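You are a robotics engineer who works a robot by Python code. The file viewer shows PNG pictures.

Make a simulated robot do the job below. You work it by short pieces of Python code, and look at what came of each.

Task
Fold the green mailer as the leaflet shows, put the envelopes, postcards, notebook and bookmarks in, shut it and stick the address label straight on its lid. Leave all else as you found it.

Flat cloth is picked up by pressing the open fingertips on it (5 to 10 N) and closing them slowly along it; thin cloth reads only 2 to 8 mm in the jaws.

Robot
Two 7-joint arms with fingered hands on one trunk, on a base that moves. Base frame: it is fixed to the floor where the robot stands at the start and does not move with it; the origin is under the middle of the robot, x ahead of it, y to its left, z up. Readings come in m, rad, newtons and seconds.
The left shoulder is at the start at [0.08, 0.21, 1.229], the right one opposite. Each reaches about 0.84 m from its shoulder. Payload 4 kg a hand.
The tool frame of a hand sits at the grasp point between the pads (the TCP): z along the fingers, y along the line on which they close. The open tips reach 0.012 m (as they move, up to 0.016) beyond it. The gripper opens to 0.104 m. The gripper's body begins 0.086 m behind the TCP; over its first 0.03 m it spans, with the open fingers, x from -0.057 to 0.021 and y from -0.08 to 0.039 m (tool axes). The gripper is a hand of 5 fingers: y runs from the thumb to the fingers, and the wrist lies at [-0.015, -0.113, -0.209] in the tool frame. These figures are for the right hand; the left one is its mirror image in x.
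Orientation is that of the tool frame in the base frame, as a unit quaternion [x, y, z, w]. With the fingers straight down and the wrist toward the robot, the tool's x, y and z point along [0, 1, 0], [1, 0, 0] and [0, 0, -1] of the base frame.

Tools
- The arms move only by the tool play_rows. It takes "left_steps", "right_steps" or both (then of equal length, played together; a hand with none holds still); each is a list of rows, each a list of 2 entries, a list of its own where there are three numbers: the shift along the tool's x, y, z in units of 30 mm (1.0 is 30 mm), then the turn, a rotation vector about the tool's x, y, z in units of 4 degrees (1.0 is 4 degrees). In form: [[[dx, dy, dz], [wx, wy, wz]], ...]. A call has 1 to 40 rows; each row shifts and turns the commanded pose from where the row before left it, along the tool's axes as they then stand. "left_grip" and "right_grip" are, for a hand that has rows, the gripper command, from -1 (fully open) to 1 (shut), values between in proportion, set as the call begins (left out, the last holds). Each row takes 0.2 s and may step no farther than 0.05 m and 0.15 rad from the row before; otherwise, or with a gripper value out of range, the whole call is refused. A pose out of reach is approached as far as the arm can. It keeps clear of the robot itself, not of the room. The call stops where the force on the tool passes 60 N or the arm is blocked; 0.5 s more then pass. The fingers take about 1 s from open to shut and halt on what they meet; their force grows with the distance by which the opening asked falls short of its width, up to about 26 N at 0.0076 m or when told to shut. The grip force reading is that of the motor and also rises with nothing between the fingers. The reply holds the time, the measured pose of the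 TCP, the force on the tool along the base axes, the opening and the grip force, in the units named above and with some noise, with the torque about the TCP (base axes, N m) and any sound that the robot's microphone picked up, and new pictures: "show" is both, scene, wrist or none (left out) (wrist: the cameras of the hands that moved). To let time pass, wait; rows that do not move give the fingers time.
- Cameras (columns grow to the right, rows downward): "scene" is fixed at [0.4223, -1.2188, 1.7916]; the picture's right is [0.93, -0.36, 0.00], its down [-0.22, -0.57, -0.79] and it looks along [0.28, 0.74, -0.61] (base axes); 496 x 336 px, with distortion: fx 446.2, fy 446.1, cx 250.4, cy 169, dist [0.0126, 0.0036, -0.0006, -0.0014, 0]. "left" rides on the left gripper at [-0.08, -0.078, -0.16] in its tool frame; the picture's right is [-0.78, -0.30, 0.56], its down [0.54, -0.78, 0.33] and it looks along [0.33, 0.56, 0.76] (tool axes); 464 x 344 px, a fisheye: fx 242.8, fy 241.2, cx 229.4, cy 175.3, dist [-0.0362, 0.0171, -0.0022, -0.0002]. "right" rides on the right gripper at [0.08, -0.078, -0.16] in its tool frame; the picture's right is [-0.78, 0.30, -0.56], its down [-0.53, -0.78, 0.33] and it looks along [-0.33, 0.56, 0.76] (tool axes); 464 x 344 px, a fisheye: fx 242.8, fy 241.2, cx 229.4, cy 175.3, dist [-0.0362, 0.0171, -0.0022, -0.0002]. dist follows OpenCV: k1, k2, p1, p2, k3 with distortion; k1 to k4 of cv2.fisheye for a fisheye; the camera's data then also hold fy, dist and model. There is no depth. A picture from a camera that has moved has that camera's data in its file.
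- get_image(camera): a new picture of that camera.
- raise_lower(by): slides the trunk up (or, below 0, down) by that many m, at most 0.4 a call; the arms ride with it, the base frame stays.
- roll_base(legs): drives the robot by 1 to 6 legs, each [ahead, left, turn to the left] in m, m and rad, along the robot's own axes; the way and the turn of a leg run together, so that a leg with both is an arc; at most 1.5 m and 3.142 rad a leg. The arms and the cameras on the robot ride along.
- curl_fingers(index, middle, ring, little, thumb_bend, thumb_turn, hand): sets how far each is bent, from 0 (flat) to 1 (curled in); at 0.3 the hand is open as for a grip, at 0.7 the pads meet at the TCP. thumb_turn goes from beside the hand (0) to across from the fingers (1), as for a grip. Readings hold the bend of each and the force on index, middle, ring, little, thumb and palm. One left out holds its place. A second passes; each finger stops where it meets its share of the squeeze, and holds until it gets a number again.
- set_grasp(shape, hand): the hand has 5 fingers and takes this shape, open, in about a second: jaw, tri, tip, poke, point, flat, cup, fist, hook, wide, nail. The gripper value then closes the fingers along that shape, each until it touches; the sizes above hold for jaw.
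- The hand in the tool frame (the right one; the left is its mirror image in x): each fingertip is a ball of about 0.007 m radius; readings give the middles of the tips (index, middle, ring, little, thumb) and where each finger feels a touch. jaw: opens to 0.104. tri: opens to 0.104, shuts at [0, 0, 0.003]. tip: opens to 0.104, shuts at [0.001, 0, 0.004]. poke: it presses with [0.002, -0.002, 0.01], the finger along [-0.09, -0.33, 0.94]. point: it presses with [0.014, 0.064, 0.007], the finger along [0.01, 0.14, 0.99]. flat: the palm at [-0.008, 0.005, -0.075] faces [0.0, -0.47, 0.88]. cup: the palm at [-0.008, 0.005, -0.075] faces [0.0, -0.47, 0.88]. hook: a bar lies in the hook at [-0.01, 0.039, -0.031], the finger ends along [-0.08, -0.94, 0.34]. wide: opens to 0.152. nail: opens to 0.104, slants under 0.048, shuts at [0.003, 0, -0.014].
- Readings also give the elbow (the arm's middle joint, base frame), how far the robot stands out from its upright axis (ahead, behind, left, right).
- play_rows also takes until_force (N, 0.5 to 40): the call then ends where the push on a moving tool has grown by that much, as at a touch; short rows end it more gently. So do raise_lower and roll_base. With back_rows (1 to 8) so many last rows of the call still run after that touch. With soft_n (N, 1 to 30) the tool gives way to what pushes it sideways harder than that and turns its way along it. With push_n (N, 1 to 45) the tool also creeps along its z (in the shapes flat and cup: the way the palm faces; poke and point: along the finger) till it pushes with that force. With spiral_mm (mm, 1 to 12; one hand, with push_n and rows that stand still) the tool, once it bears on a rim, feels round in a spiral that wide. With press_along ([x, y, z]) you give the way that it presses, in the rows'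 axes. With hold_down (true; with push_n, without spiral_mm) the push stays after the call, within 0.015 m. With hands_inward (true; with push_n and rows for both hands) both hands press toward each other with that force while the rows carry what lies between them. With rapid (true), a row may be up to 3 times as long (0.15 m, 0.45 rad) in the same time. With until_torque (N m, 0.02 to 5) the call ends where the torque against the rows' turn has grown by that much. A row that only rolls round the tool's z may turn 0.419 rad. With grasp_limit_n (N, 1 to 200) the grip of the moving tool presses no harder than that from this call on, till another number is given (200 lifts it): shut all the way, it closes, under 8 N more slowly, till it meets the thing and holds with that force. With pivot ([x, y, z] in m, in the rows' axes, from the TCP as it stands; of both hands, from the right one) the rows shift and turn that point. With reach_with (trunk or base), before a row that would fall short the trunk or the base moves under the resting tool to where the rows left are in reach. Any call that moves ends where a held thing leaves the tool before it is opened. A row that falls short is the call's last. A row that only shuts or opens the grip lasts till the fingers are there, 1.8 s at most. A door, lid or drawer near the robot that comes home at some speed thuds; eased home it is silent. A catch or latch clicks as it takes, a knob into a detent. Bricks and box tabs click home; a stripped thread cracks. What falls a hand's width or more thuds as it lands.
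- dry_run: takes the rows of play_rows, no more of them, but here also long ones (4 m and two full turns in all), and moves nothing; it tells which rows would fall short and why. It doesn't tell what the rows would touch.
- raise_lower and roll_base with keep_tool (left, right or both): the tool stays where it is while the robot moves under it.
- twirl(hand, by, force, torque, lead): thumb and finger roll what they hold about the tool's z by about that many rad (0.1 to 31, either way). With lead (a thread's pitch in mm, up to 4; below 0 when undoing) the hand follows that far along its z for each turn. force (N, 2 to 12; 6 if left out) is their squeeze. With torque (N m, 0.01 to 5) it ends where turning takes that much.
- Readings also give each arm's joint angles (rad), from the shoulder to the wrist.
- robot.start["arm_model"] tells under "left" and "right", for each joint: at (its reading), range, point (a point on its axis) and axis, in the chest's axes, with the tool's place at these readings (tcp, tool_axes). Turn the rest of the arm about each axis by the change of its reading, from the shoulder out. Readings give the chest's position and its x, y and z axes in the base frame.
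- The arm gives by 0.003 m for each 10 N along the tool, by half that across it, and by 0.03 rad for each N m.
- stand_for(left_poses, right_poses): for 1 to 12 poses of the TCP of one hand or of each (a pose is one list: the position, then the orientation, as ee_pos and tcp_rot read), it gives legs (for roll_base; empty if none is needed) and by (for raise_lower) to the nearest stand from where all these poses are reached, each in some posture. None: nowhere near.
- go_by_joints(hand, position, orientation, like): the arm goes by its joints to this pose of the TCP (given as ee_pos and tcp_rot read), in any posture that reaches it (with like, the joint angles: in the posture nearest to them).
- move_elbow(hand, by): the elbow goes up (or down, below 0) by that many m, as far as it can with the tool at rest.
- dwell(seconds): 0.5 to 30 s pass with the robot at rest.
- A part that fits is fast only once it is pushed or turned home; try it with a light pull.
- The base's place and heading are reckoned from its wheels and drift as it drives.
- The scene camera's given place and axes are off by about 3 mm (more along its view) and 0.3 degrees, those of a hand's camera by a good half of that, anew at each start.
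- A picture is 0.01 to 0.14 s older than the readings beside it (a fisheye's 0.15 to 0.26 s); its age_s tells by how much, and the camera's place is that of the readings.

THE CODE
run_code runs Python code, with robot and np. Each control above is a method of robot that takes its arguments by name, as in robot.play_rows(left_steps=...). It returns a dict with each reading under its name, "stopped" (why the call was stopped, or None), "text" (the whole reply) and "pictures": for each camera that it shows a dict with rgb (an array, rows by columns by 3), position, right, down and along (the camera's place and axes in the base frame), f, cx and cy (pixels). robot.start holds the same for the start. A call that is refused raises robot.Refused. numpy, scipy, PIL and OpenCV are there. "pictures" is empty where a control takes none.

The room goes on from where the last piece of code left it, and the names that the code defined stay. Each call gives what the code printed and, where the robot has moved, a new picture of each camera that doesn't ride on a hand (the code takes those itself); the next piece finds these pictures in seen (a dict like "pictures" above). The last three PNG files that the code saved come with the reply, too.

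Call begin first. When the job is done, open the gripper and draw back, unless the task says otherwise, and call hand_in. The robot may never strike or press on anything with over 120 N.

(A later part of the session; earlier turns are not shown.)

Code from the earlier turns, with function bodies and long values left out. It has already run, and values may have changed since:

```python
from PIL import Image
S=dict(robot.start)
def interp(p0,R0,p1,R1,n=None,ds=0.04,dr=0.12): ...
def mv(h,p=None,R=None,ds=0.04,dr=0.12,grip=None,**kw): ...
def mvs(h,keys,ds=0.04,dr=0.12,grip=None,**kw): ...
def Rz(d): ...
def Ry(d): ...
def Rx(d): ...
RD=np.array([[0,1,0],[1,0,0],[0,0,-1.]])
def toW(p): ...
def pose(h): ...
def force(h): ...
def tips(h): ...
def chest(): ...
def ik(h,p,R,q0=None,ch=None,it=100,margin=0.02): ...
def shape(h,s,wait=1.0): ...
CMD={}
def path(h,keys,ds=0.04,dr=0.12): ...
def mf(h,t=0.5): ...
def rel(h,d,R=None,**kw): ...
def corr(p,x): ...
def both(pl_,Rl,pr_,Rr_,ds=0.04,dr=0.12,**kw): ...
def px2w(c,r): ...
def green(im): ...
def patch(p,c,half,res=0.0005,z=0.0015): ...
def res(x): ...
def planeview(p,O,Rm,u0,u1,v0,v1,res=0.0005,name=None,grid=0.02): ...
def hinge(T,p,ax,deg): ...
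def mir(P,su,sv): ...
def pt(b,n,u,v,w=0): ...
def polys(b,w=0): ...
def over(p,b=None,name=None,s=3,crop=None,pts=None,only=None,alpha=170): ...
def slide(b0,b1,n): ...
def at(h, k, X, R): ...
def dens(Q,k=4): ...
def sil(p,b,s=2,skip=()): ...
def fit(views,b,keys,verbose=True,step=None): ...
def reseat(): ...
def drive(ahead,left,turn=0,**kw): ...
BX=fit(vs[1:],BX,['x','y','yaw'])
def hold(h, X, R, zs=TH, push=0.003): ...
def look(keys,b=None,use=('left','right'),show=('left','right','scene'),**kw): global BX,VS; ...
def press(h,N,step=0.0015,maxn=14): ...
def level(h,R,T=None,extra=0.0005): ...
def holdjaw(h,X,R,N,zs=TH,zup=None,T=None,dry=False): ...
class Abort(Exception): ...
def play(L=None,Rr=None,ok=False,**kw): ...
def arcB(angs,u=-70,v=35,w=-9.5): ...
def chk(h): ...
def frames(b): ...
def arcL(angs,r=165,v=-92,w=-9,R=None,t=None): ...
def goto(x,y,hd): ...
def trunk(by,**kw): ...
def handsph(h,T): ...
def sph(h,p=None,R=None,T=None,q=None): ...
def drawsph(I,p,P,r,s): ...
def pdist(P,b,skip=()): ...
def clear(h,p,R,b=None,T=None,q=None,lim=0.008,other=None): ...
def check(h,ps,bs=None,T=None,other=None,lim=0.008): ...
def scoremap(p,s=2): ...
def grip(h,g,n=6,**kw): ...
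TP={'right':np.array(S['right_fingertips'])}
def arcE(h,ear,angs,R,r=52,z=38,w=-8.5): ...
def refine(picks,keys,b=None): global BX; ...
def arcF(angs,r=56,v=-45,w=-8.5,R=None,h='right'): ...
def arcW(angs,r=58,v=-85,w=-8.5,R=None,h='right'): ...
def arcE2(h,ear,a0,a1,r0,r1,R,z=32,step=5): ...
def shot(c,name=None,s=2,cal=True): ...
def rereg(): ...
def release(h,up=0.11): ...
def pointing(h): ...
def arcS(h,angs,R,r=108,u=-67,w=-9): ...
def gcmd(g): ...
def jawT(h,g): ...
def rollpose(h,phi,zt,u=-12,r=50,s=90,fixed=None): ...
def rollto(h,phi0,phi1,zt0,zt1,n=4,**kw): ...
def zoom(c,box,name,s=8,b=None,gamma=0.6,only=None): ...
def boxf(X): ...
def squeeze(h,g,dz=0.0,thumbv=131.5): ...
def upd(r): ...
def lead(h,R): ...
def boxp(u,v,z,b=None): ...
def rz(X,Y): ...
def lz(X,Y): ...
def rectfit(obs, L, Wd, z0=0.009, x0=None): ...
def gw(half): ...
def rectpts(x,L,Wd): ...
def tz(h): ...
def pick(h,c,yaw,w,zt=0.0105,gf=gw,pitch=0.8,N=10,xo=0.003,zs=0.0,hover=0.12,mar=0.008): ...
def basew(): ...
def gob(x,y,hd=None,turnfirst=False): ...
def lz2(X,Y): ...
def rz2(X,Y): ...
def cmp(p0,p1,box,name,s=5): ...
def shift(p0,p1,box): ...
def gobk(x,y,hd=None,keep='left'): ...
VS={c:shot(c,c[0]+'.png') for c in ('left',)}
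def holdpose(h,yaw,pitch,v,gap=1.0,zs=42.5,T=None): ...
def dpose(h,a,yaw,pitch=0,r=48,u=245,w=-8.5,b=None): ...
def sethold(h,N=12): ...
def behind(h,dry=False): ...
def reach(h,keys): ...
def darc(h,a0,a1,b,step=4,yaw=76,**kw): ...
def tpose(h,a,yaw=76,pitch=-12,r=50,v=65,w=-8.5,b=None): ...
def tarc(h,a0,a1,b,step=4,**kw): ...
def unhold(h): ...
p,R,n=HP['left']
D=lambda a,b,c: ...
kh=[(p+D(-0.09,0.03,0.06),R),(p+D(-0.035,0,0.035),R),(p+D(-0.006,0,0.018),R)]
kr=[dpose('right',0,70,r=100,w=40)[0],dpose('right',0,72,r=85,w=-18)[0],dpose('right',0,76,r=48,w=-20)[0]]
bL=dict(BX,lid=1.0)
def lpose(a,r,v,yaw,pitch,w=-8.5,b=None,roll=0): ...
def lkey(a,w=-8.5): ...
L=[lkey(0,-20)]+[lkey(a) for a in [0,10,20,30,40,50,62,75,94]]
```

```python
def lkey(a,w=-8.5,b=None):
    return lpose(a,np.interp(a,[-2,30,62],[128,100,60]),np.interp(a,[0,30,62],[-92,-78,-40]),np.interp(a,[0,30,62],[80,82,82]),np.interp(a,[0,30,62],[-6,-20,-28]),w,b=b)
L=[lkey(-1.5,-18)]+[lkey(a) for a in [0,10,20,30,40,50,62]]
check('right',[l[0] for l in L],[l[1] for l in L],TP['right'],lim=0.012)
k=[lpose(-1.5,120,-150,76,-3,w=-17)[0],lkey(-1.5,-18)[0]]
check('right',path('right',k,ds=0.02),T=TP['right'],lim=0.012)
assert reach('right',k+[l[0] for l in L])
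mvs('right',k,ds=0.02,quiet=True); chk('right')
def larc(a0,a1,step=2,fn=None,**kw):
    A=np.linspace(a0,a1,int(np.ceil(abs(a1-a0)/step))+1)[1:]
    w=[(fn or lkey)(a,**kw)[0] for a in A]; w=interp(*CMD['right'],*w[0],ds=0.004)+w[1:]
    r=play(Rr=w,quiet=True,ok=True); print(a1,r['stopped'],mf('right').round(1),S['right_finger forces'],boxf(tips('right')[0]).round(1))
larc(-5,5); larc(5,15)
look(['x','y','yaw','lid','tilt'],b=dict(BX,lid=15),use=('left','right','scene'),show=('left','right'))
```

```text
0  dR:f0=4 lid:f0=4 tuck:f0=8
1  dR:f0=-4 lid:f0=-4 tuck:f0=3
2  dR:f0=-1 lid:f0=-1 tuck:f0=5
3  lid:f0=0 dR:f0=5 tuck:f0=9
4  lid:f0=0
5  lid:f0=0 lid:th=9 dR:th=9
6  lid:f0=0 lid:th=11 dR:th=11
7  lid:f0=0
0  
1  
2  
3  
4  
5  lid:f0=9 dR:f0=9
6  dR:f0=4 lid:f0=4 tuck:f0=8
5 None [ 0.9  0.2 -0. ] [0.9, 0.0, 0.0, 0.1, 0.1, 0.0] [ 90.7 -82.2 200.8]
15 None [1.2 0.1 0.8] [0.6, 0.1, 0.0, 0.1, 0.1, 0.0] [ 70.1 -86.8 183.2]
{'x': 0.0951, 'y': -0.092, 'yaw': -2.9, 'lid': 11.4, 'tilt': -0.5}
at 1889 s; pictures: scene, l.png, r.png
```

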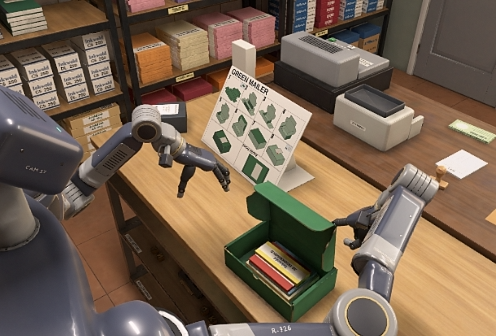

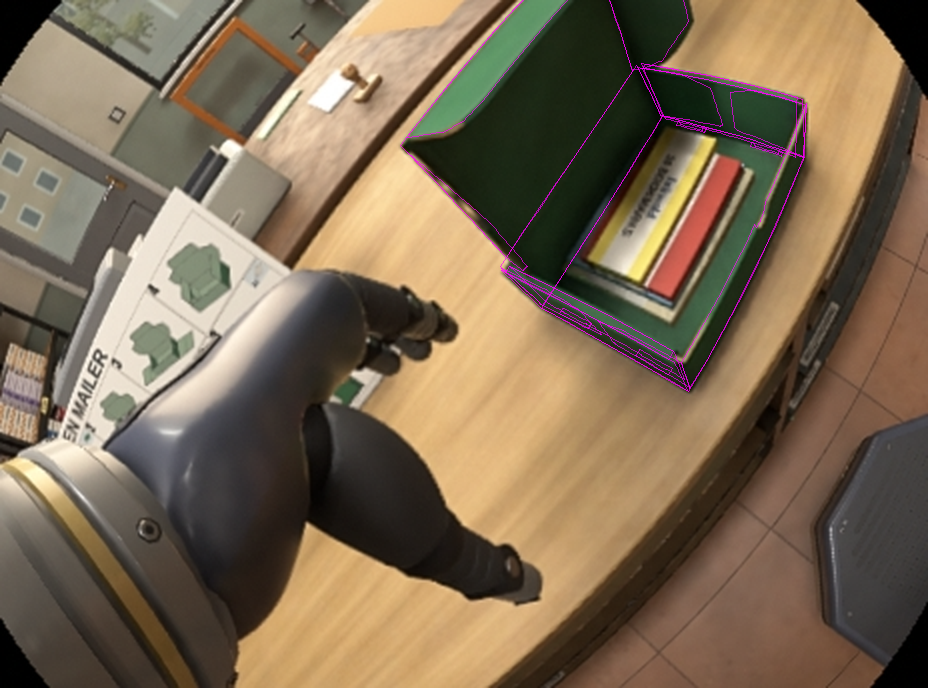

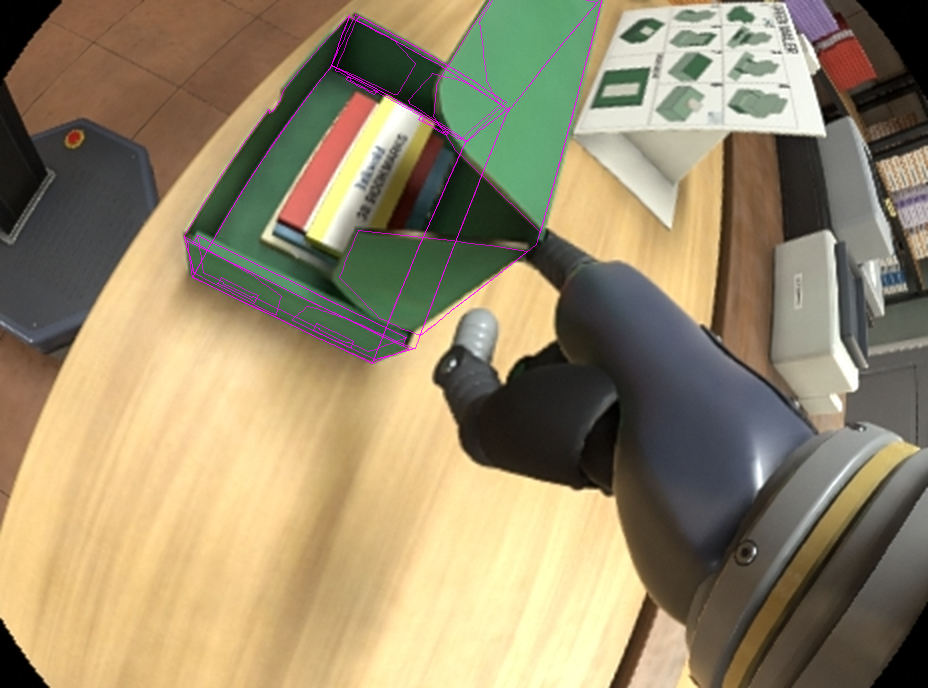

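```python
BX.update(x=0.0969,y=-0.0916,yaw=-1.9,tilt=0)
look(['B','lid'],b=dict(BX,B=89),use=('left','right','scene'),show=())
bP=dict(BX,B=86)
larc(15,22,b=bP); larc(22,28,b=bP); larc(28,34,b=bP); larc(34,40,b=bP)
look(['x','y','yaw','B','lid'],b=dict(BX,lid=34,dL=84,dR=84),use=('left','right','scene'),show=('left','right','scene'))
```

```text
{'B': 94.9, 'lid': -1.7}
22 None [0.9 0.6 0.5] [0.1, 0.1, 0.1, 0.0, 0.0, 0.0] [ 54.5 -82.8 178.4]
28 None [ 1.5 -0.4  0.1] [0.8, 0.0, 0.1, 0.1, 0.0, 0.1] [ 46.5 -71.1 174. ]
34 None [ 0.1 -0.1 -0.4] [0.0, 0.0, 0.1, 0.1, 0.0, 0.0] [ 44.2 -72.1 159.3]
40 None [ 0.8 -0.9  0. ] [0.3, 0.0, 0.1, 0.1, 0.8, 0.1] [ 37.5 -65.1 147.6]
{'x': 0.0725, 'y': -0.0888, 'yaw': -12.4, 'B': 63.2, 'lid': 43.4}
at 1907 s; pictures: scene, l.png, r.png, s.png
```

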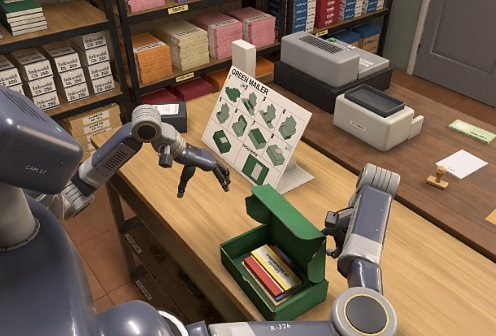

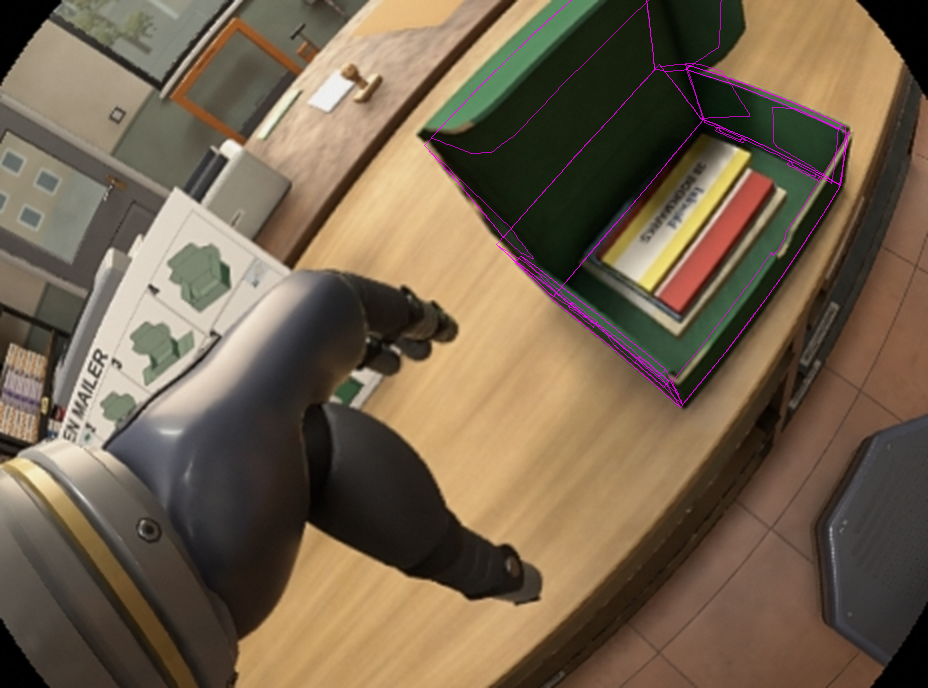

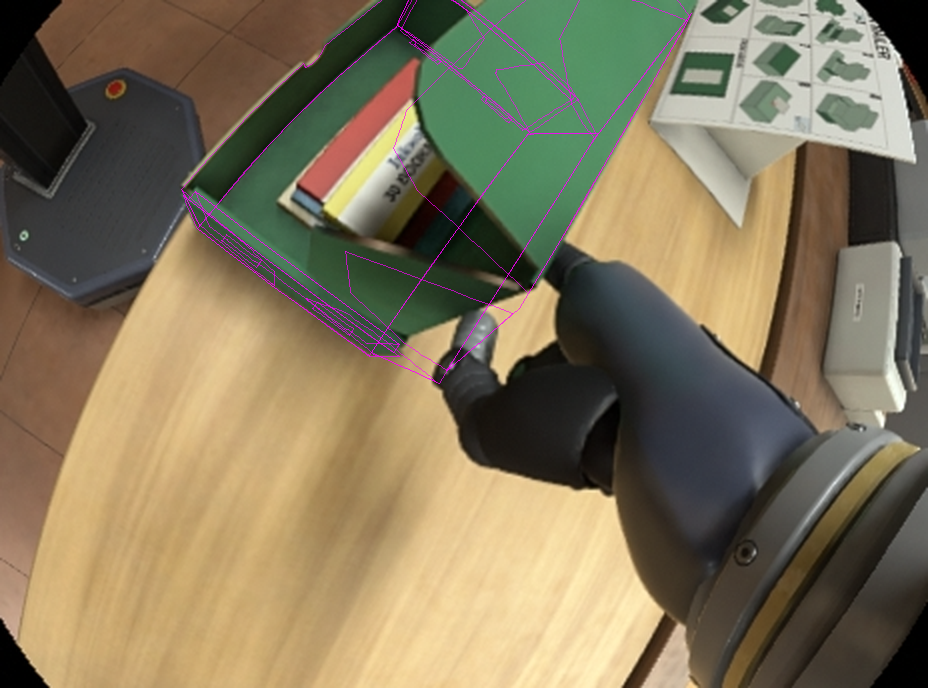

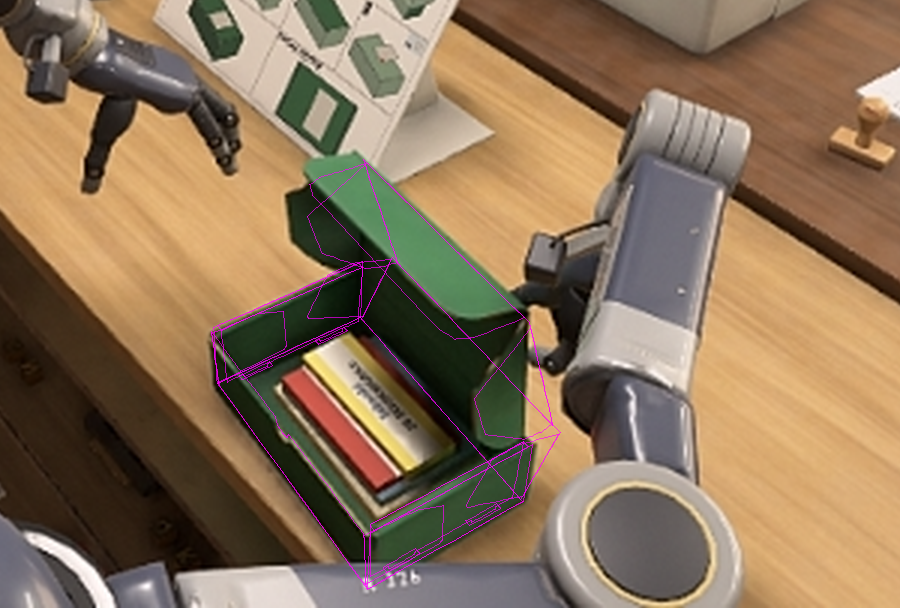

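```python
rel('right',[0.012,-0.015,0.01],ds=0.005,quiet=True,ok=True)
rel('right',[-0.005,-0.09,0.03],ds=0.02,quiet=True); chk('right')
shape('left','point',2); print(S['left_fingertips'])
look(['x','y','yaw','lid'],b=dict(BX,B=88,lid=5,tuck=65,dL=78,dR=78),use=('left','right','scene'),show=())
look(['x','y','yaw','B','lid','tuck'],use=('left','right','scene'),step=[.002,.002,.5,1.5,2,3])
```

```text
t=1910.3 stop=stopped in row 3 (right hand): the held thing left the tool; the commanded pose is now the measured one
  r p=[ 0.1297 -0.2591  0.1654] F=[ 0.2 -0.8  0.5] w=0.0524 ff=[0.2, 0.0, 0.0, 0.1, 0.4, 0.0]
  extra {'stops so far': '1, the hardest at 62 N', 'stopped in row 3 (right hand)': 'the held thing left the tool; the commanded pose is now the measured one'}
resync right [ 0.0015  0.0013 -0.0023]
[[-0.0133, 0.0593, 0.0032], [0.0086, -0.007, -0.0588], [0.0252, -0.0106, -0.063], [0.0373, -0.009, -0.0667], [-0.0183, 0.0304, -0.0272]]
{'x': 0.0714, 'y': -0.0887, 'yaw': -12.5, 'lid': 6.8}
{'x': 0.0717, 'y': -0.0886, 'yaw': -12.5, 'B': 88.2, 'lid': 6.5, 'tuck': 65.2}
at 1920 s; pictures: scene, l.png, r.png, s.png
```

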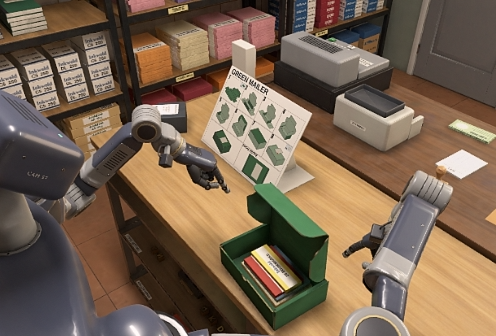

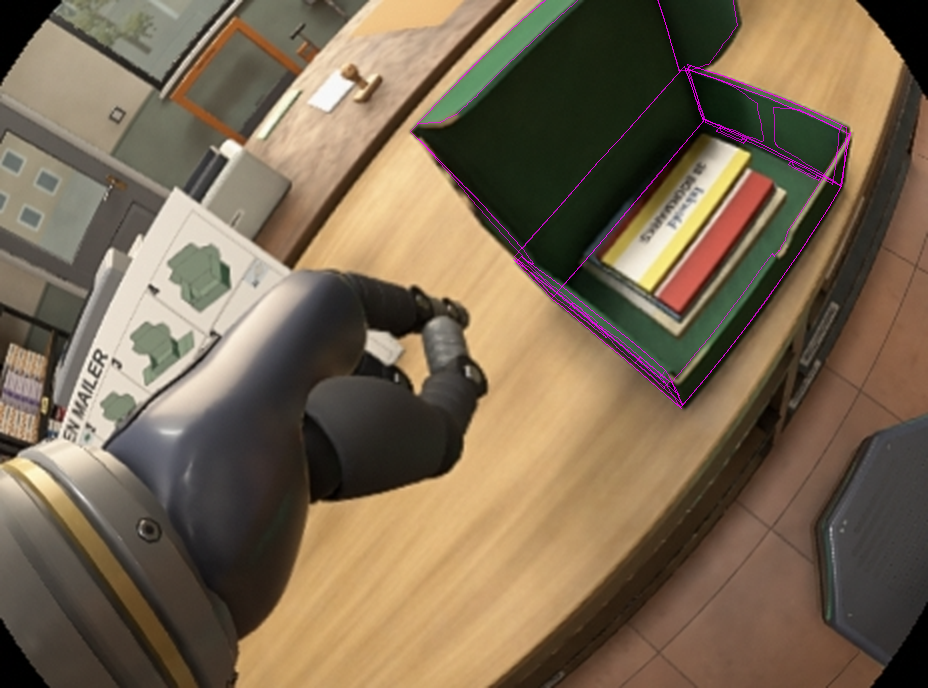

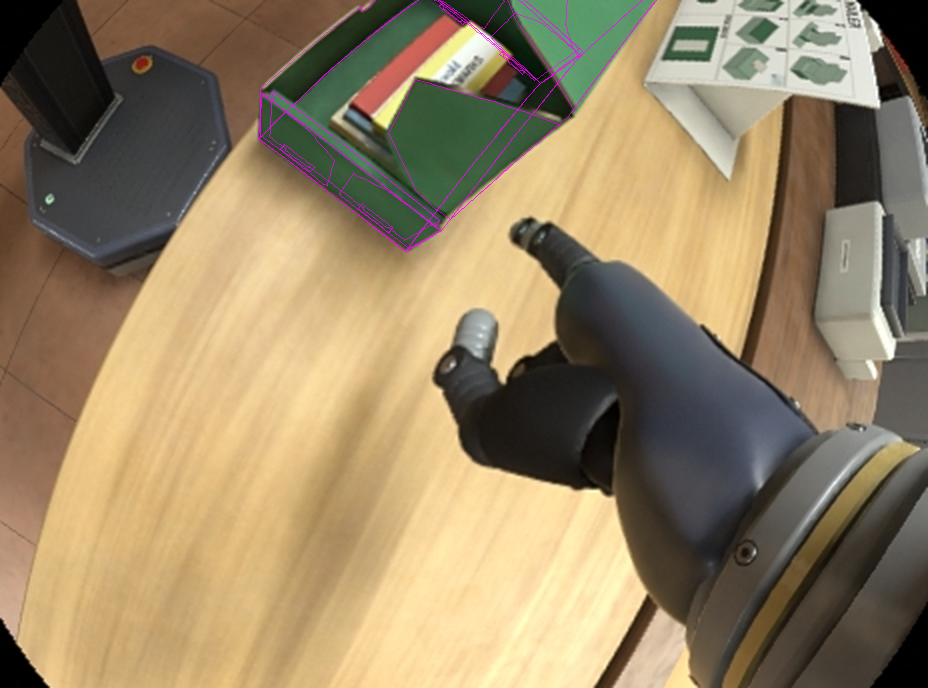

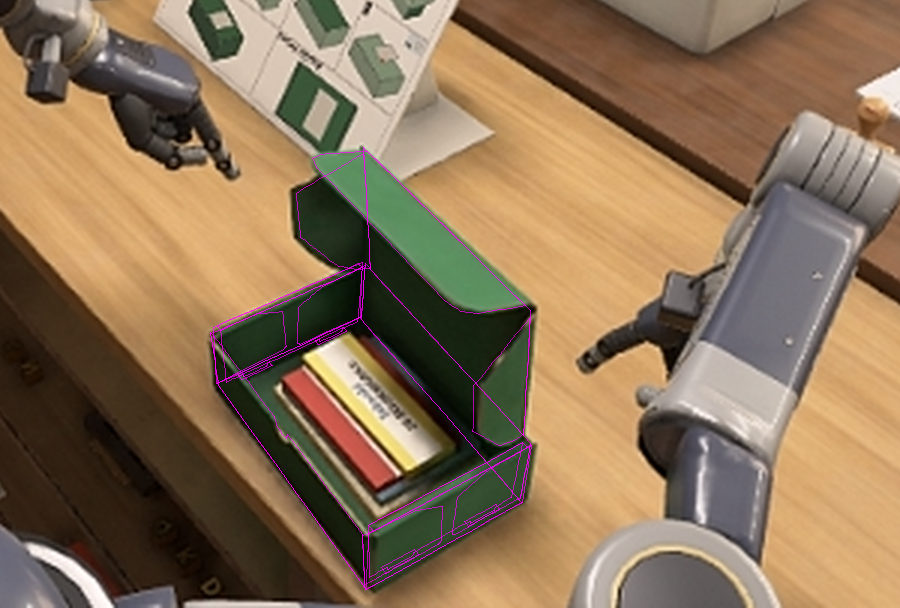

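```python
TPL=np.array(S['left_fingertips'])
def fpose(X,yaw,pitch): 
    R=Rz(yaw)@Ry(-pitch)@RD; return at('left',TPL[0],X,R),R
for yaw,pitch in [(-30,0),(-45,0),(-45,10),(-55,5)]:
    k=[fpose(boxp(-100,60,130),yaw,pitch),fpose(boxp(-100,-72,110),yaw,pitch),fpose(boxp(-95,-72,52),yaw,pitch),fpose(boxp(-45,-72,52),yaw,pitch)]
    print(yaw,pitch,reach('left',k)); check('left',k[:3],T=TPL,lim=0.012)
```

```text
-30 0 True
0  
1  
2  F:f0=6
-45 0 True
0  
1  
2  F:f0=6
-45 10 True
0  
1  
2  F:f0=6
-55 5 True
0  
1  
2  F:f0=6
at 1920 s; pictures: scene
```

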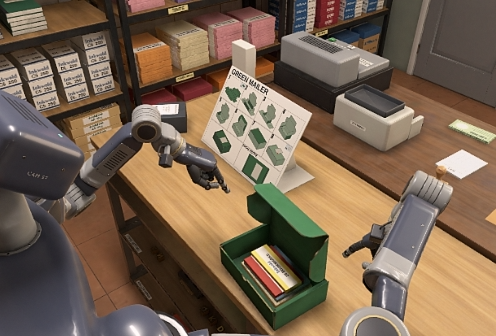

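```python
YL,PL=-35,8
k=[fpose(boxp(-105,60,130),YL,PL),fpose(boxp(-105,-72,110),YL,PL),fpose(boxp(-97,-72,50),YL,PL)]
assert reach('left',k)
mvs('left',k,ds=0.03,quiet=True); chk('left'); print(toW(S['left_elbow']))
X0=boxp(-97,-72,50)
mv('left',*fpose(X0+[0.038,-0.001,0],YL,PL),ds=0.003,until_force=6)
look(['x','y','yaw'],b=dict(BX,x=0.09,yaw=-5),use=('left','right','scene'),show=('left','scene'))
print(boxf(tips('left')[0]))
```

```text
[-0.3101  0.232   0.0867]
t=1927.6 stop=None
  l p=[-0.0418 -0.0936  0.0445] F=[-1.4 -0.6 -0.8] w=0.0000 ff=[1.3, 0.0, 0.0, 0.0, 0.1, 0.0]
  extra {'left_touch': [[-0.0099, 0.0683, 0.0058], None, None, None, None], 'stops so far': '1, the hardest at 62 N'}
{'x': 0.0981, 'y': -0.0918, 'yaw': -4.9}
[-93.2231 -56.8926  52.6226]
at 1928 s; pictures: scene, l.png, s.png
```

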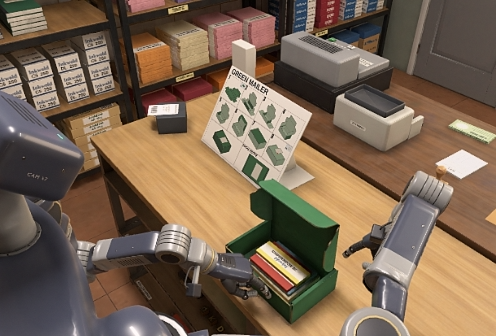

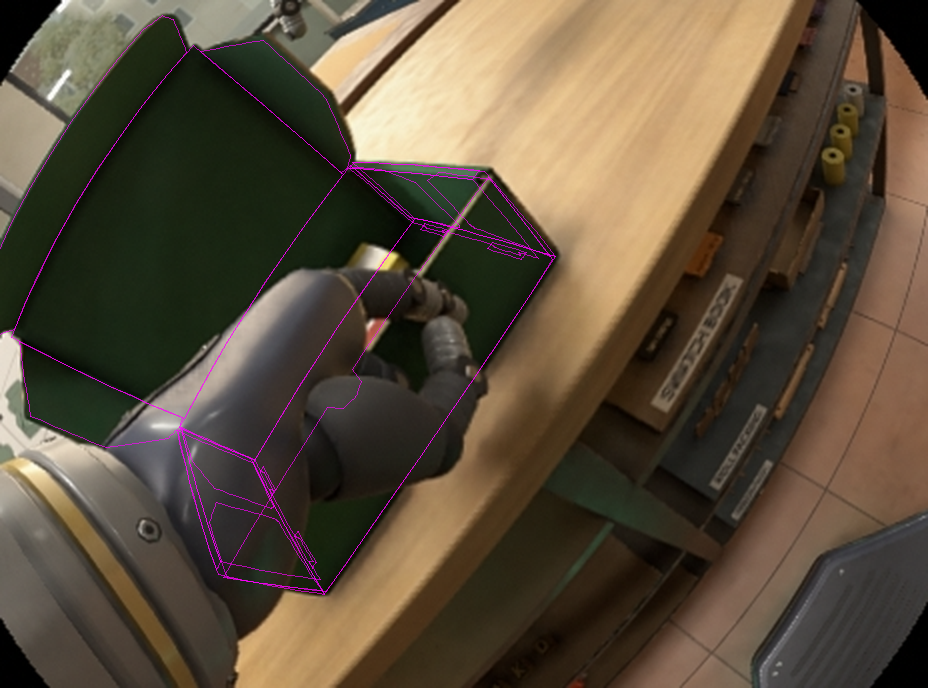

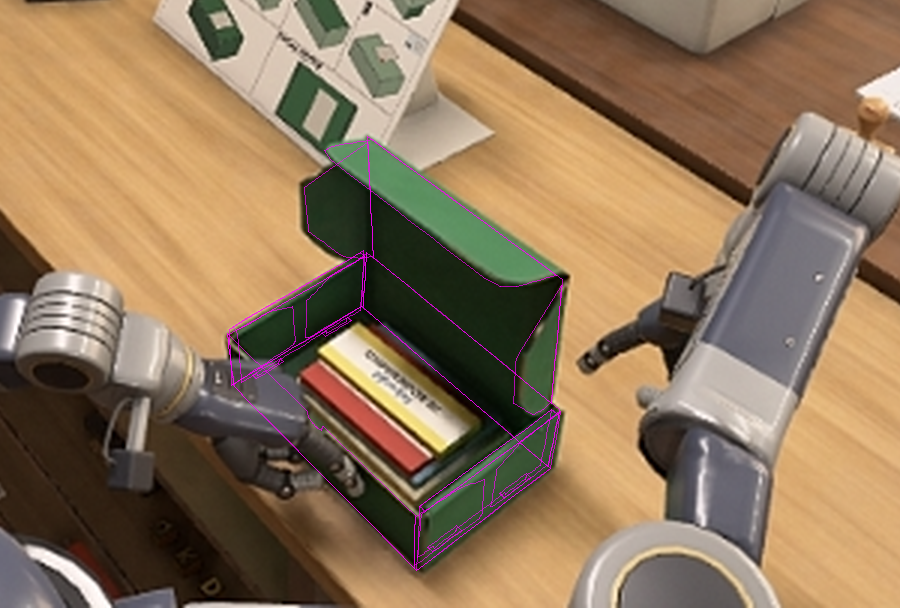

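```python
mvs('left',[fpose(boxp(-97,-60,54),YL,PL),fpose(boxp(-97,-70,60),YL,PL),fpose(boxp(-92.5,-70,60),YL,PL)],ds=0.005,quiet=True); print(mf('left'),boxf(tips('left')[0]))
BX.update(B=88.5,lid=6.3)
def lkey(a,w=-8.5,b=None):
    return lpose(a,np.interp(a,[5,30,60],[130,110,65]),np.interp(a,[5,30,60],[-85,-74,-50]),np.interp(a,[0,30,62],[80,82,82]),np.interp(a,[5,30,60],[-10,-20,-28]),w,b=b)
for a in (30,40,45,50,55,60): print(a,clear('left',*pose('left'),dict(BX,lid=a),None,None,lim=0.02))
L=[lkey(6.3,-18)]+[lkey(a) for a in [6,10,20,30,40,50,60]]
q,e=ik('left',*pose('left')); oth=sph('left',None,None,None,q)
check('right',[l[0] for l in L],[l[1] for l in L],TP['right'],oth,lim=0.012)
k=[lpose(6.3,125,-150,78,-8,w=-19)[0],lkey(6.3,-18)[0]]
check('right',path('right',k,ds=0.02),T=TP['right'],lim=0.012)
print(reach('right',k+[l[0] for l in L]))
```

```text
[-0.3236  0.1392 -0.13  ] [-91.1125 -70.9408  63.5459]
30 F:f0=1
40 F:f0=1
45 F:f0=1
50 F:f0=1 tuck:palm=14 tuck:f3=14 tuck:f2=17
55 tuck:f3=-1 F:f0=1 tuck:f2=2 tuck:palm=2 tuck:f1=7 tuck:f0=12
60 tuck:f3=-4 tuck:f2=-3 tuck:f0=-3 tuck:f1=0 F:f0=1 tuck:palm=3
0  lid:f0=7 tuck:f0=8 dR:f0=10
1  lid:f0=-2 tuck:f0=-1 dR:f0=2
2  lid:f0=-0 tuck:f0=0 dR:f0=2
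3  lid:f0=0 tuck:f0=6 dR:f0=8
4  lid:f0=0
5  lid:f0=0 dR:th=10 lid:th=10
6  lid:f0=0
7  lid:f0=0
0  
1  
2  
3  
4  dR:f0=11 lid:f0=11
5  dR:f0=9 lid:f0=9
6  lid:f0=7 tuck:f0=8 dR:f0=10
True
at 1930 s; pictures: scene
```

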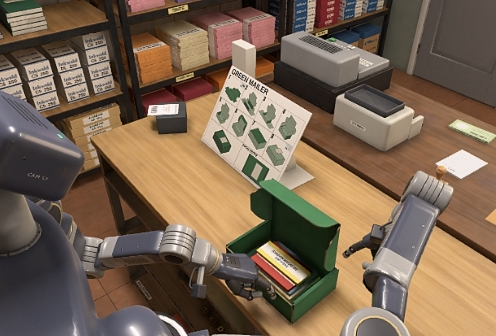

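```python
mvs('right',k,ds=0.02,quiet=True); chk('right')
bP=dict(BX)
def larc(a0,a1,step=2,fn=None,**kw):
    A=np.linspace(a0,a1,int(np.ceil(abs(a1-a0)/step))+1)[1:]
    w=[(fn or lkey)(a,**kw)[0] for a in A]; w=interp(*CMD['right'],*w[0],ds=0.004)+w[1:]
    r=play(Rr=w,quiet=True,ok=True); print(a1,r['stopped'],mf('right').round(1),S['right_finger forces'],boxf(tips('right')[0]).round(1),'L',np.round(force('left'),1),S['left_finger forces'])
larc(2,12,b=bP); larc(12,18,b=bP); larc(18,25,b=bP)
look(['x','y','yaw','lid','tilt'],b=dict(BX,lid=20),use=('left','right','scene'),show=('left','right','scene'),step=[.002,.002,.5,3,1])
```

```text
resync right [-0.0005 -0.0029  0.0012]
12 None [ 0.8 -0.1  0. ] [0.5, 0.0, 0.0, 0.1, 0.0, 0.0] [ 65.6 -79.2 202. ] L [-0.5 -0.8 -0.1] [0.0, 0.0, 0.0, 0.0, 0.1, 0.0]
18 None [1.  0.3 0.9] [0.9, 0.0, 0.0, 0.0, 0.0, 0.0] [ 57.9 -80.3 191.5] L [-1.2  1.  -0.4] [1.1, 0.0, 0.0, 0.1, 0.0, 0.1]
25 None [4.9 1.8 3.9] [3.3, 0.0, 0.0, 0.0, 0.0, 0.0] [ 41.2 -76.3 184.2] L [-3.7  0.7 -0.1] [3.5, 0.0, 0.0, 0.1, 0.0, 0.1]
{'x': 0.0979, 'y': -0.0983, 'yaw': -5.7, 'lid': 21.7, 'tilt': 0.0}
at 1940 s; pictures: scene, l.png, r.png, s.png
```

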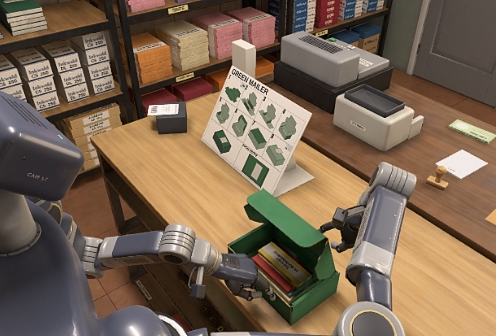

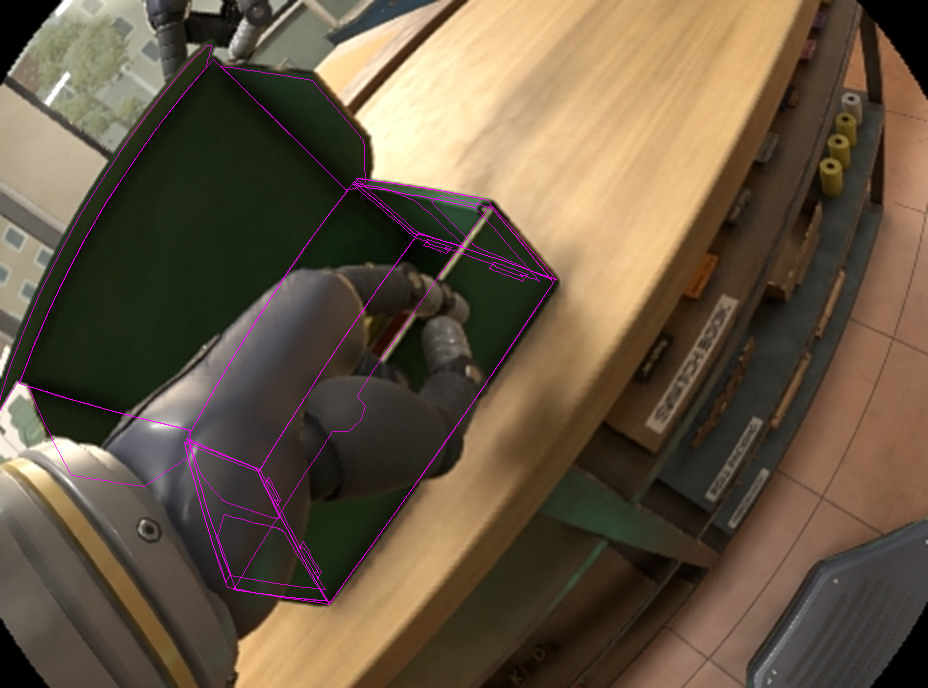

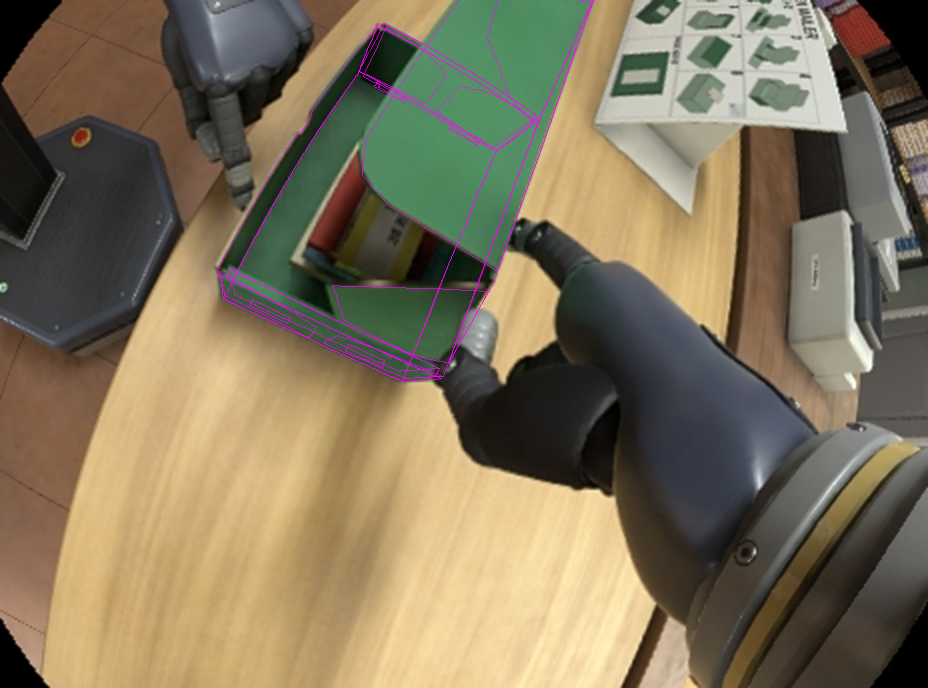

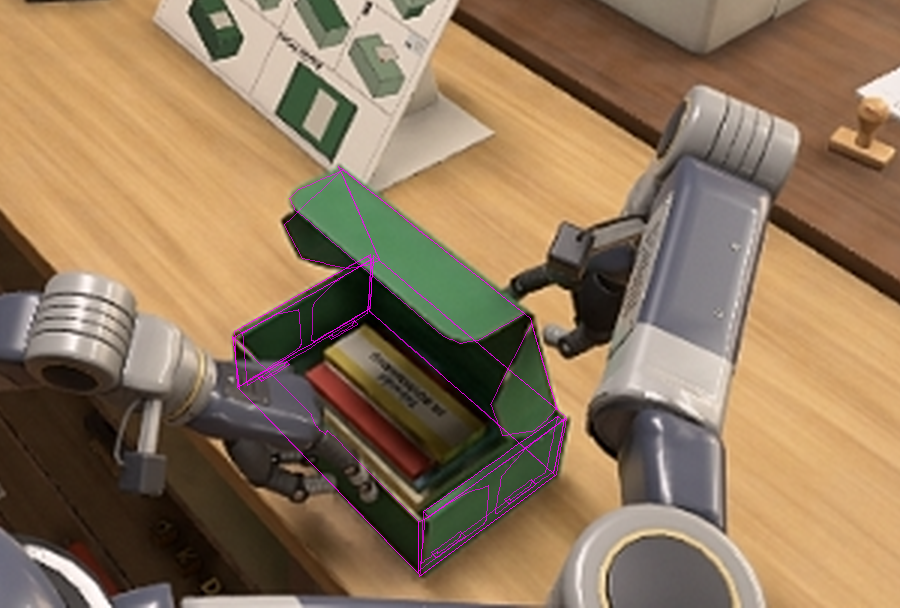

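```python
zoom('right',(280,230,520,400),'a.png',s=10,gamma=0.6)
zoom('left',(300,40,520,240),'b.png',s=10,gamma=0.5)
p=dict(VS['scene']); I=Image.fromarray((255*(p['rgb']/255.)**0.6).astype(np.uint8)).crop((225,185,350,300)).resize((1125,1035),Image.LANCZOS); I.save('c.png')
print(mf('right'),S['right_finger forces'],S.get('right_touch'),S['right_torque'])
```

```text
[ 1.6356 -0.4296  2.02  ] [2.6, 0.0, 0.1, 0.0, 0.1, 0.0] [[0.0141, 0.097, -0.0231], None, None, None, None] [0.21, 0.04, -0.25]
at 1941 s; pictures: scene, a.png, b.png, c.png
```

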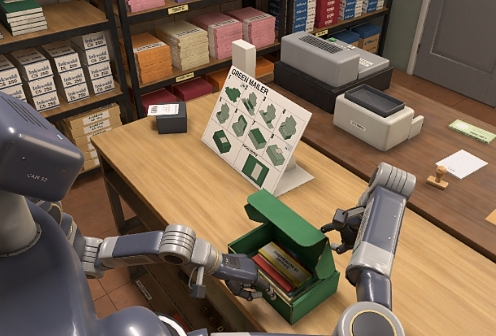

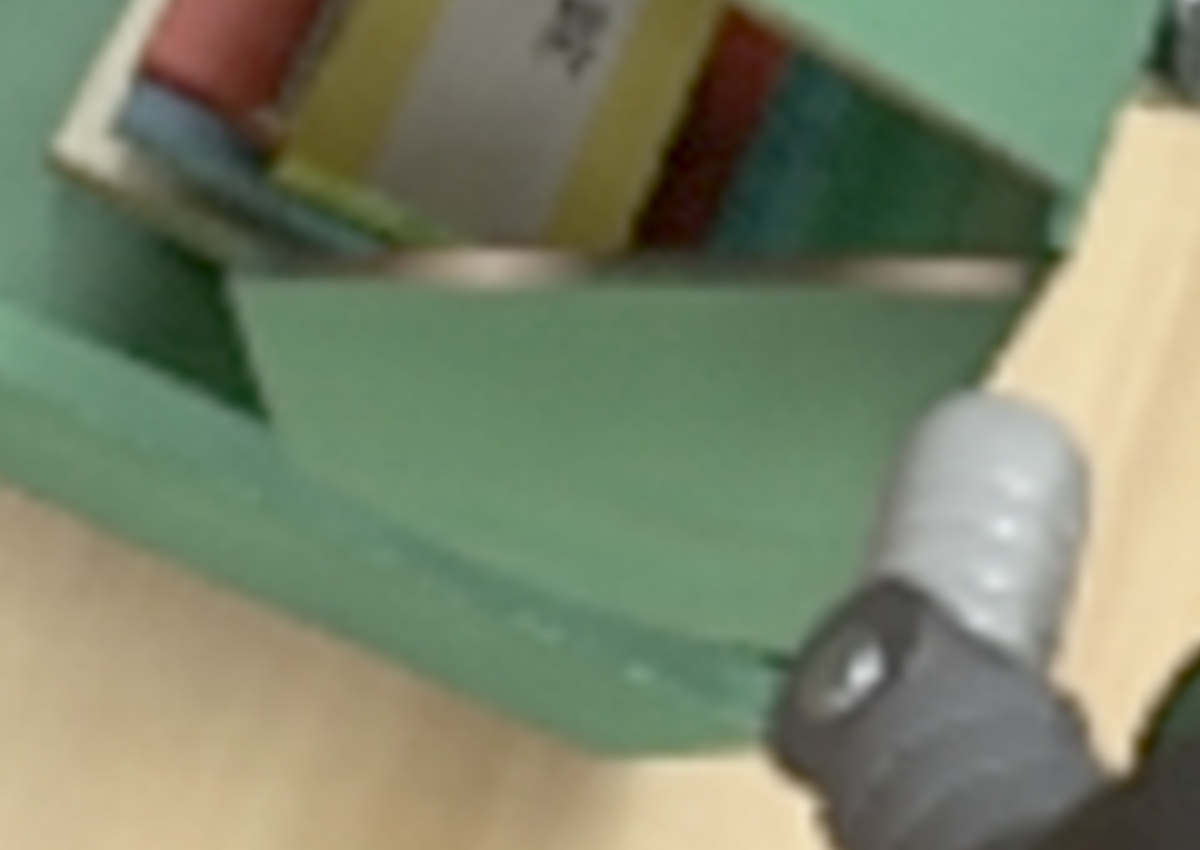

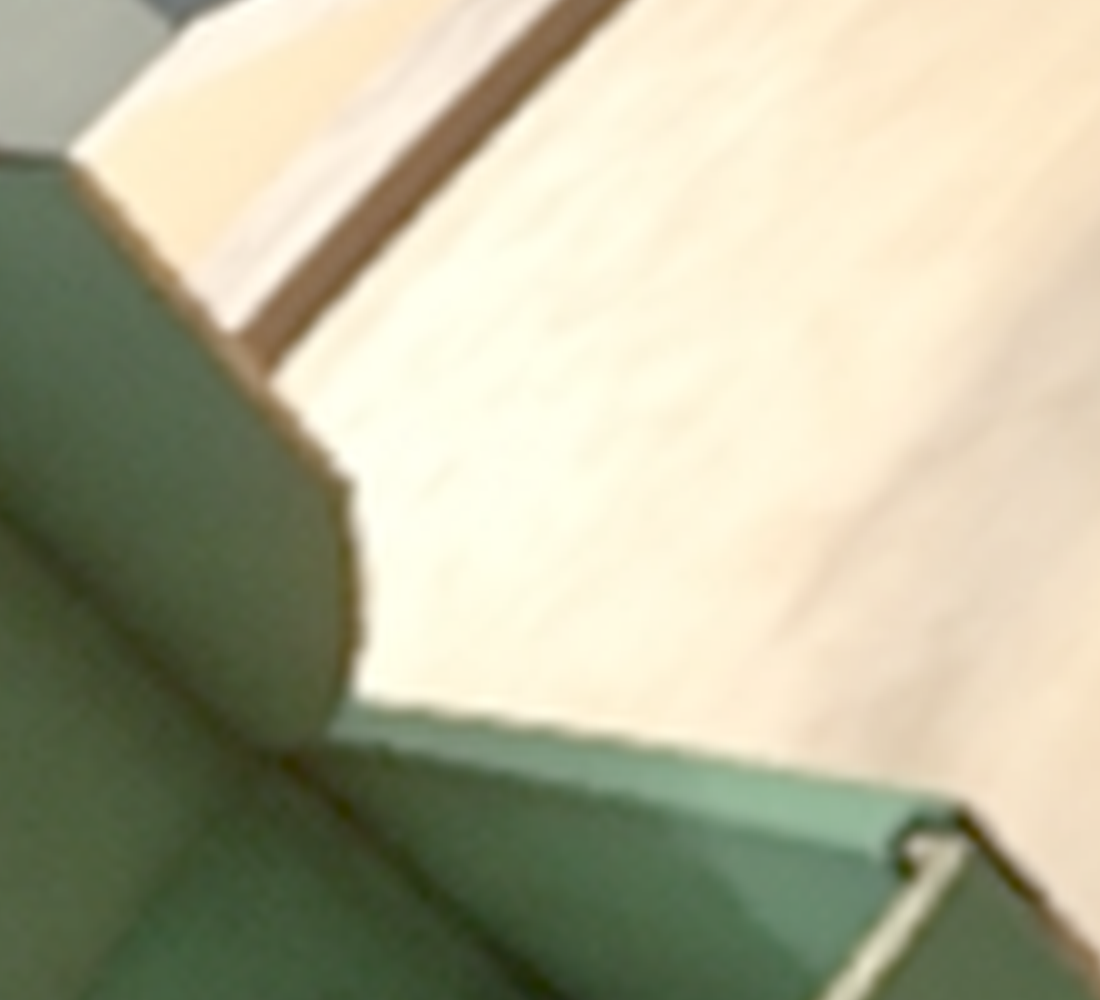

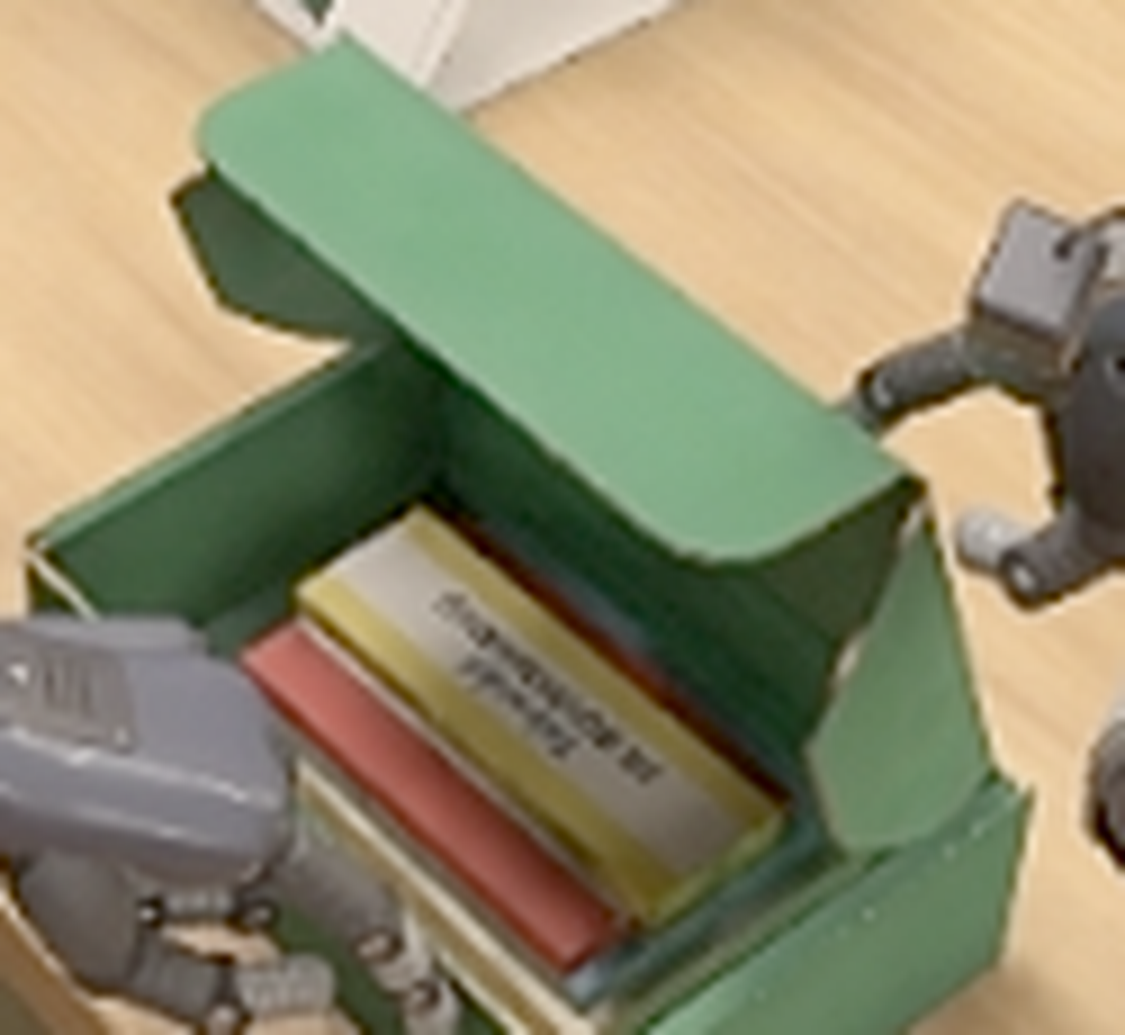

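```python
for a in (25,28,31):
    larc(a,a+3,b=bP,step=1)
    f=mf('right'); print('   ',f.round(1),S['right_finger forces'][0])
    if np.linalg.norm(f)>7: break
look(['x','y','yaw','lid','dL'],b=dict(BX,lid=29,tilt=0),use=('left','right','scene'),show=('left','right','scene'),step=[.002,.002,.5,3,4])
```

```text
28 None [ 6.1 -2.4  5.6] [6.8, 0.0, 0.1, 0.1, 0.1, 0.1] [ 40.  -66.3 182.3] L [-4.9  1.   0.1] [4.5, 0.0, 0.0, 0.0, 0.0, 0.0]
    [ 3.1 -1.7  0.8] 1.7
31 None [3.4 0.1 2. ] [4.0, 0.0, 0.0, 0.0, 0.0, 0.0] [ 37.6 -65.  175.1] L [-2.7  0.3  2.1] [3.0, 0.1, 0.0, 0.1, 0.0, 0.0]
    [ 4.4 -1.6  2.6] 6.4
34 None [ 6.9 -2.5  7.2] [7.8, 0.0, 0.0, 0.0, 0.0, 0.0] [ 36.2 -60.2 173.9] L [-4.3  1.   1.8] [4.5, 0.0, 0.0, 0.0, 0.1, 0.0]
    [ 6.  -1.6  5.1] 7.6
{'x': 0.0929, 'y': -0.0897, 'yaw': -2.1, 'lid': 27.1, 'dL': 86.5}
at 1948 s; pictures: scene, l.png, r.png, s.png
```

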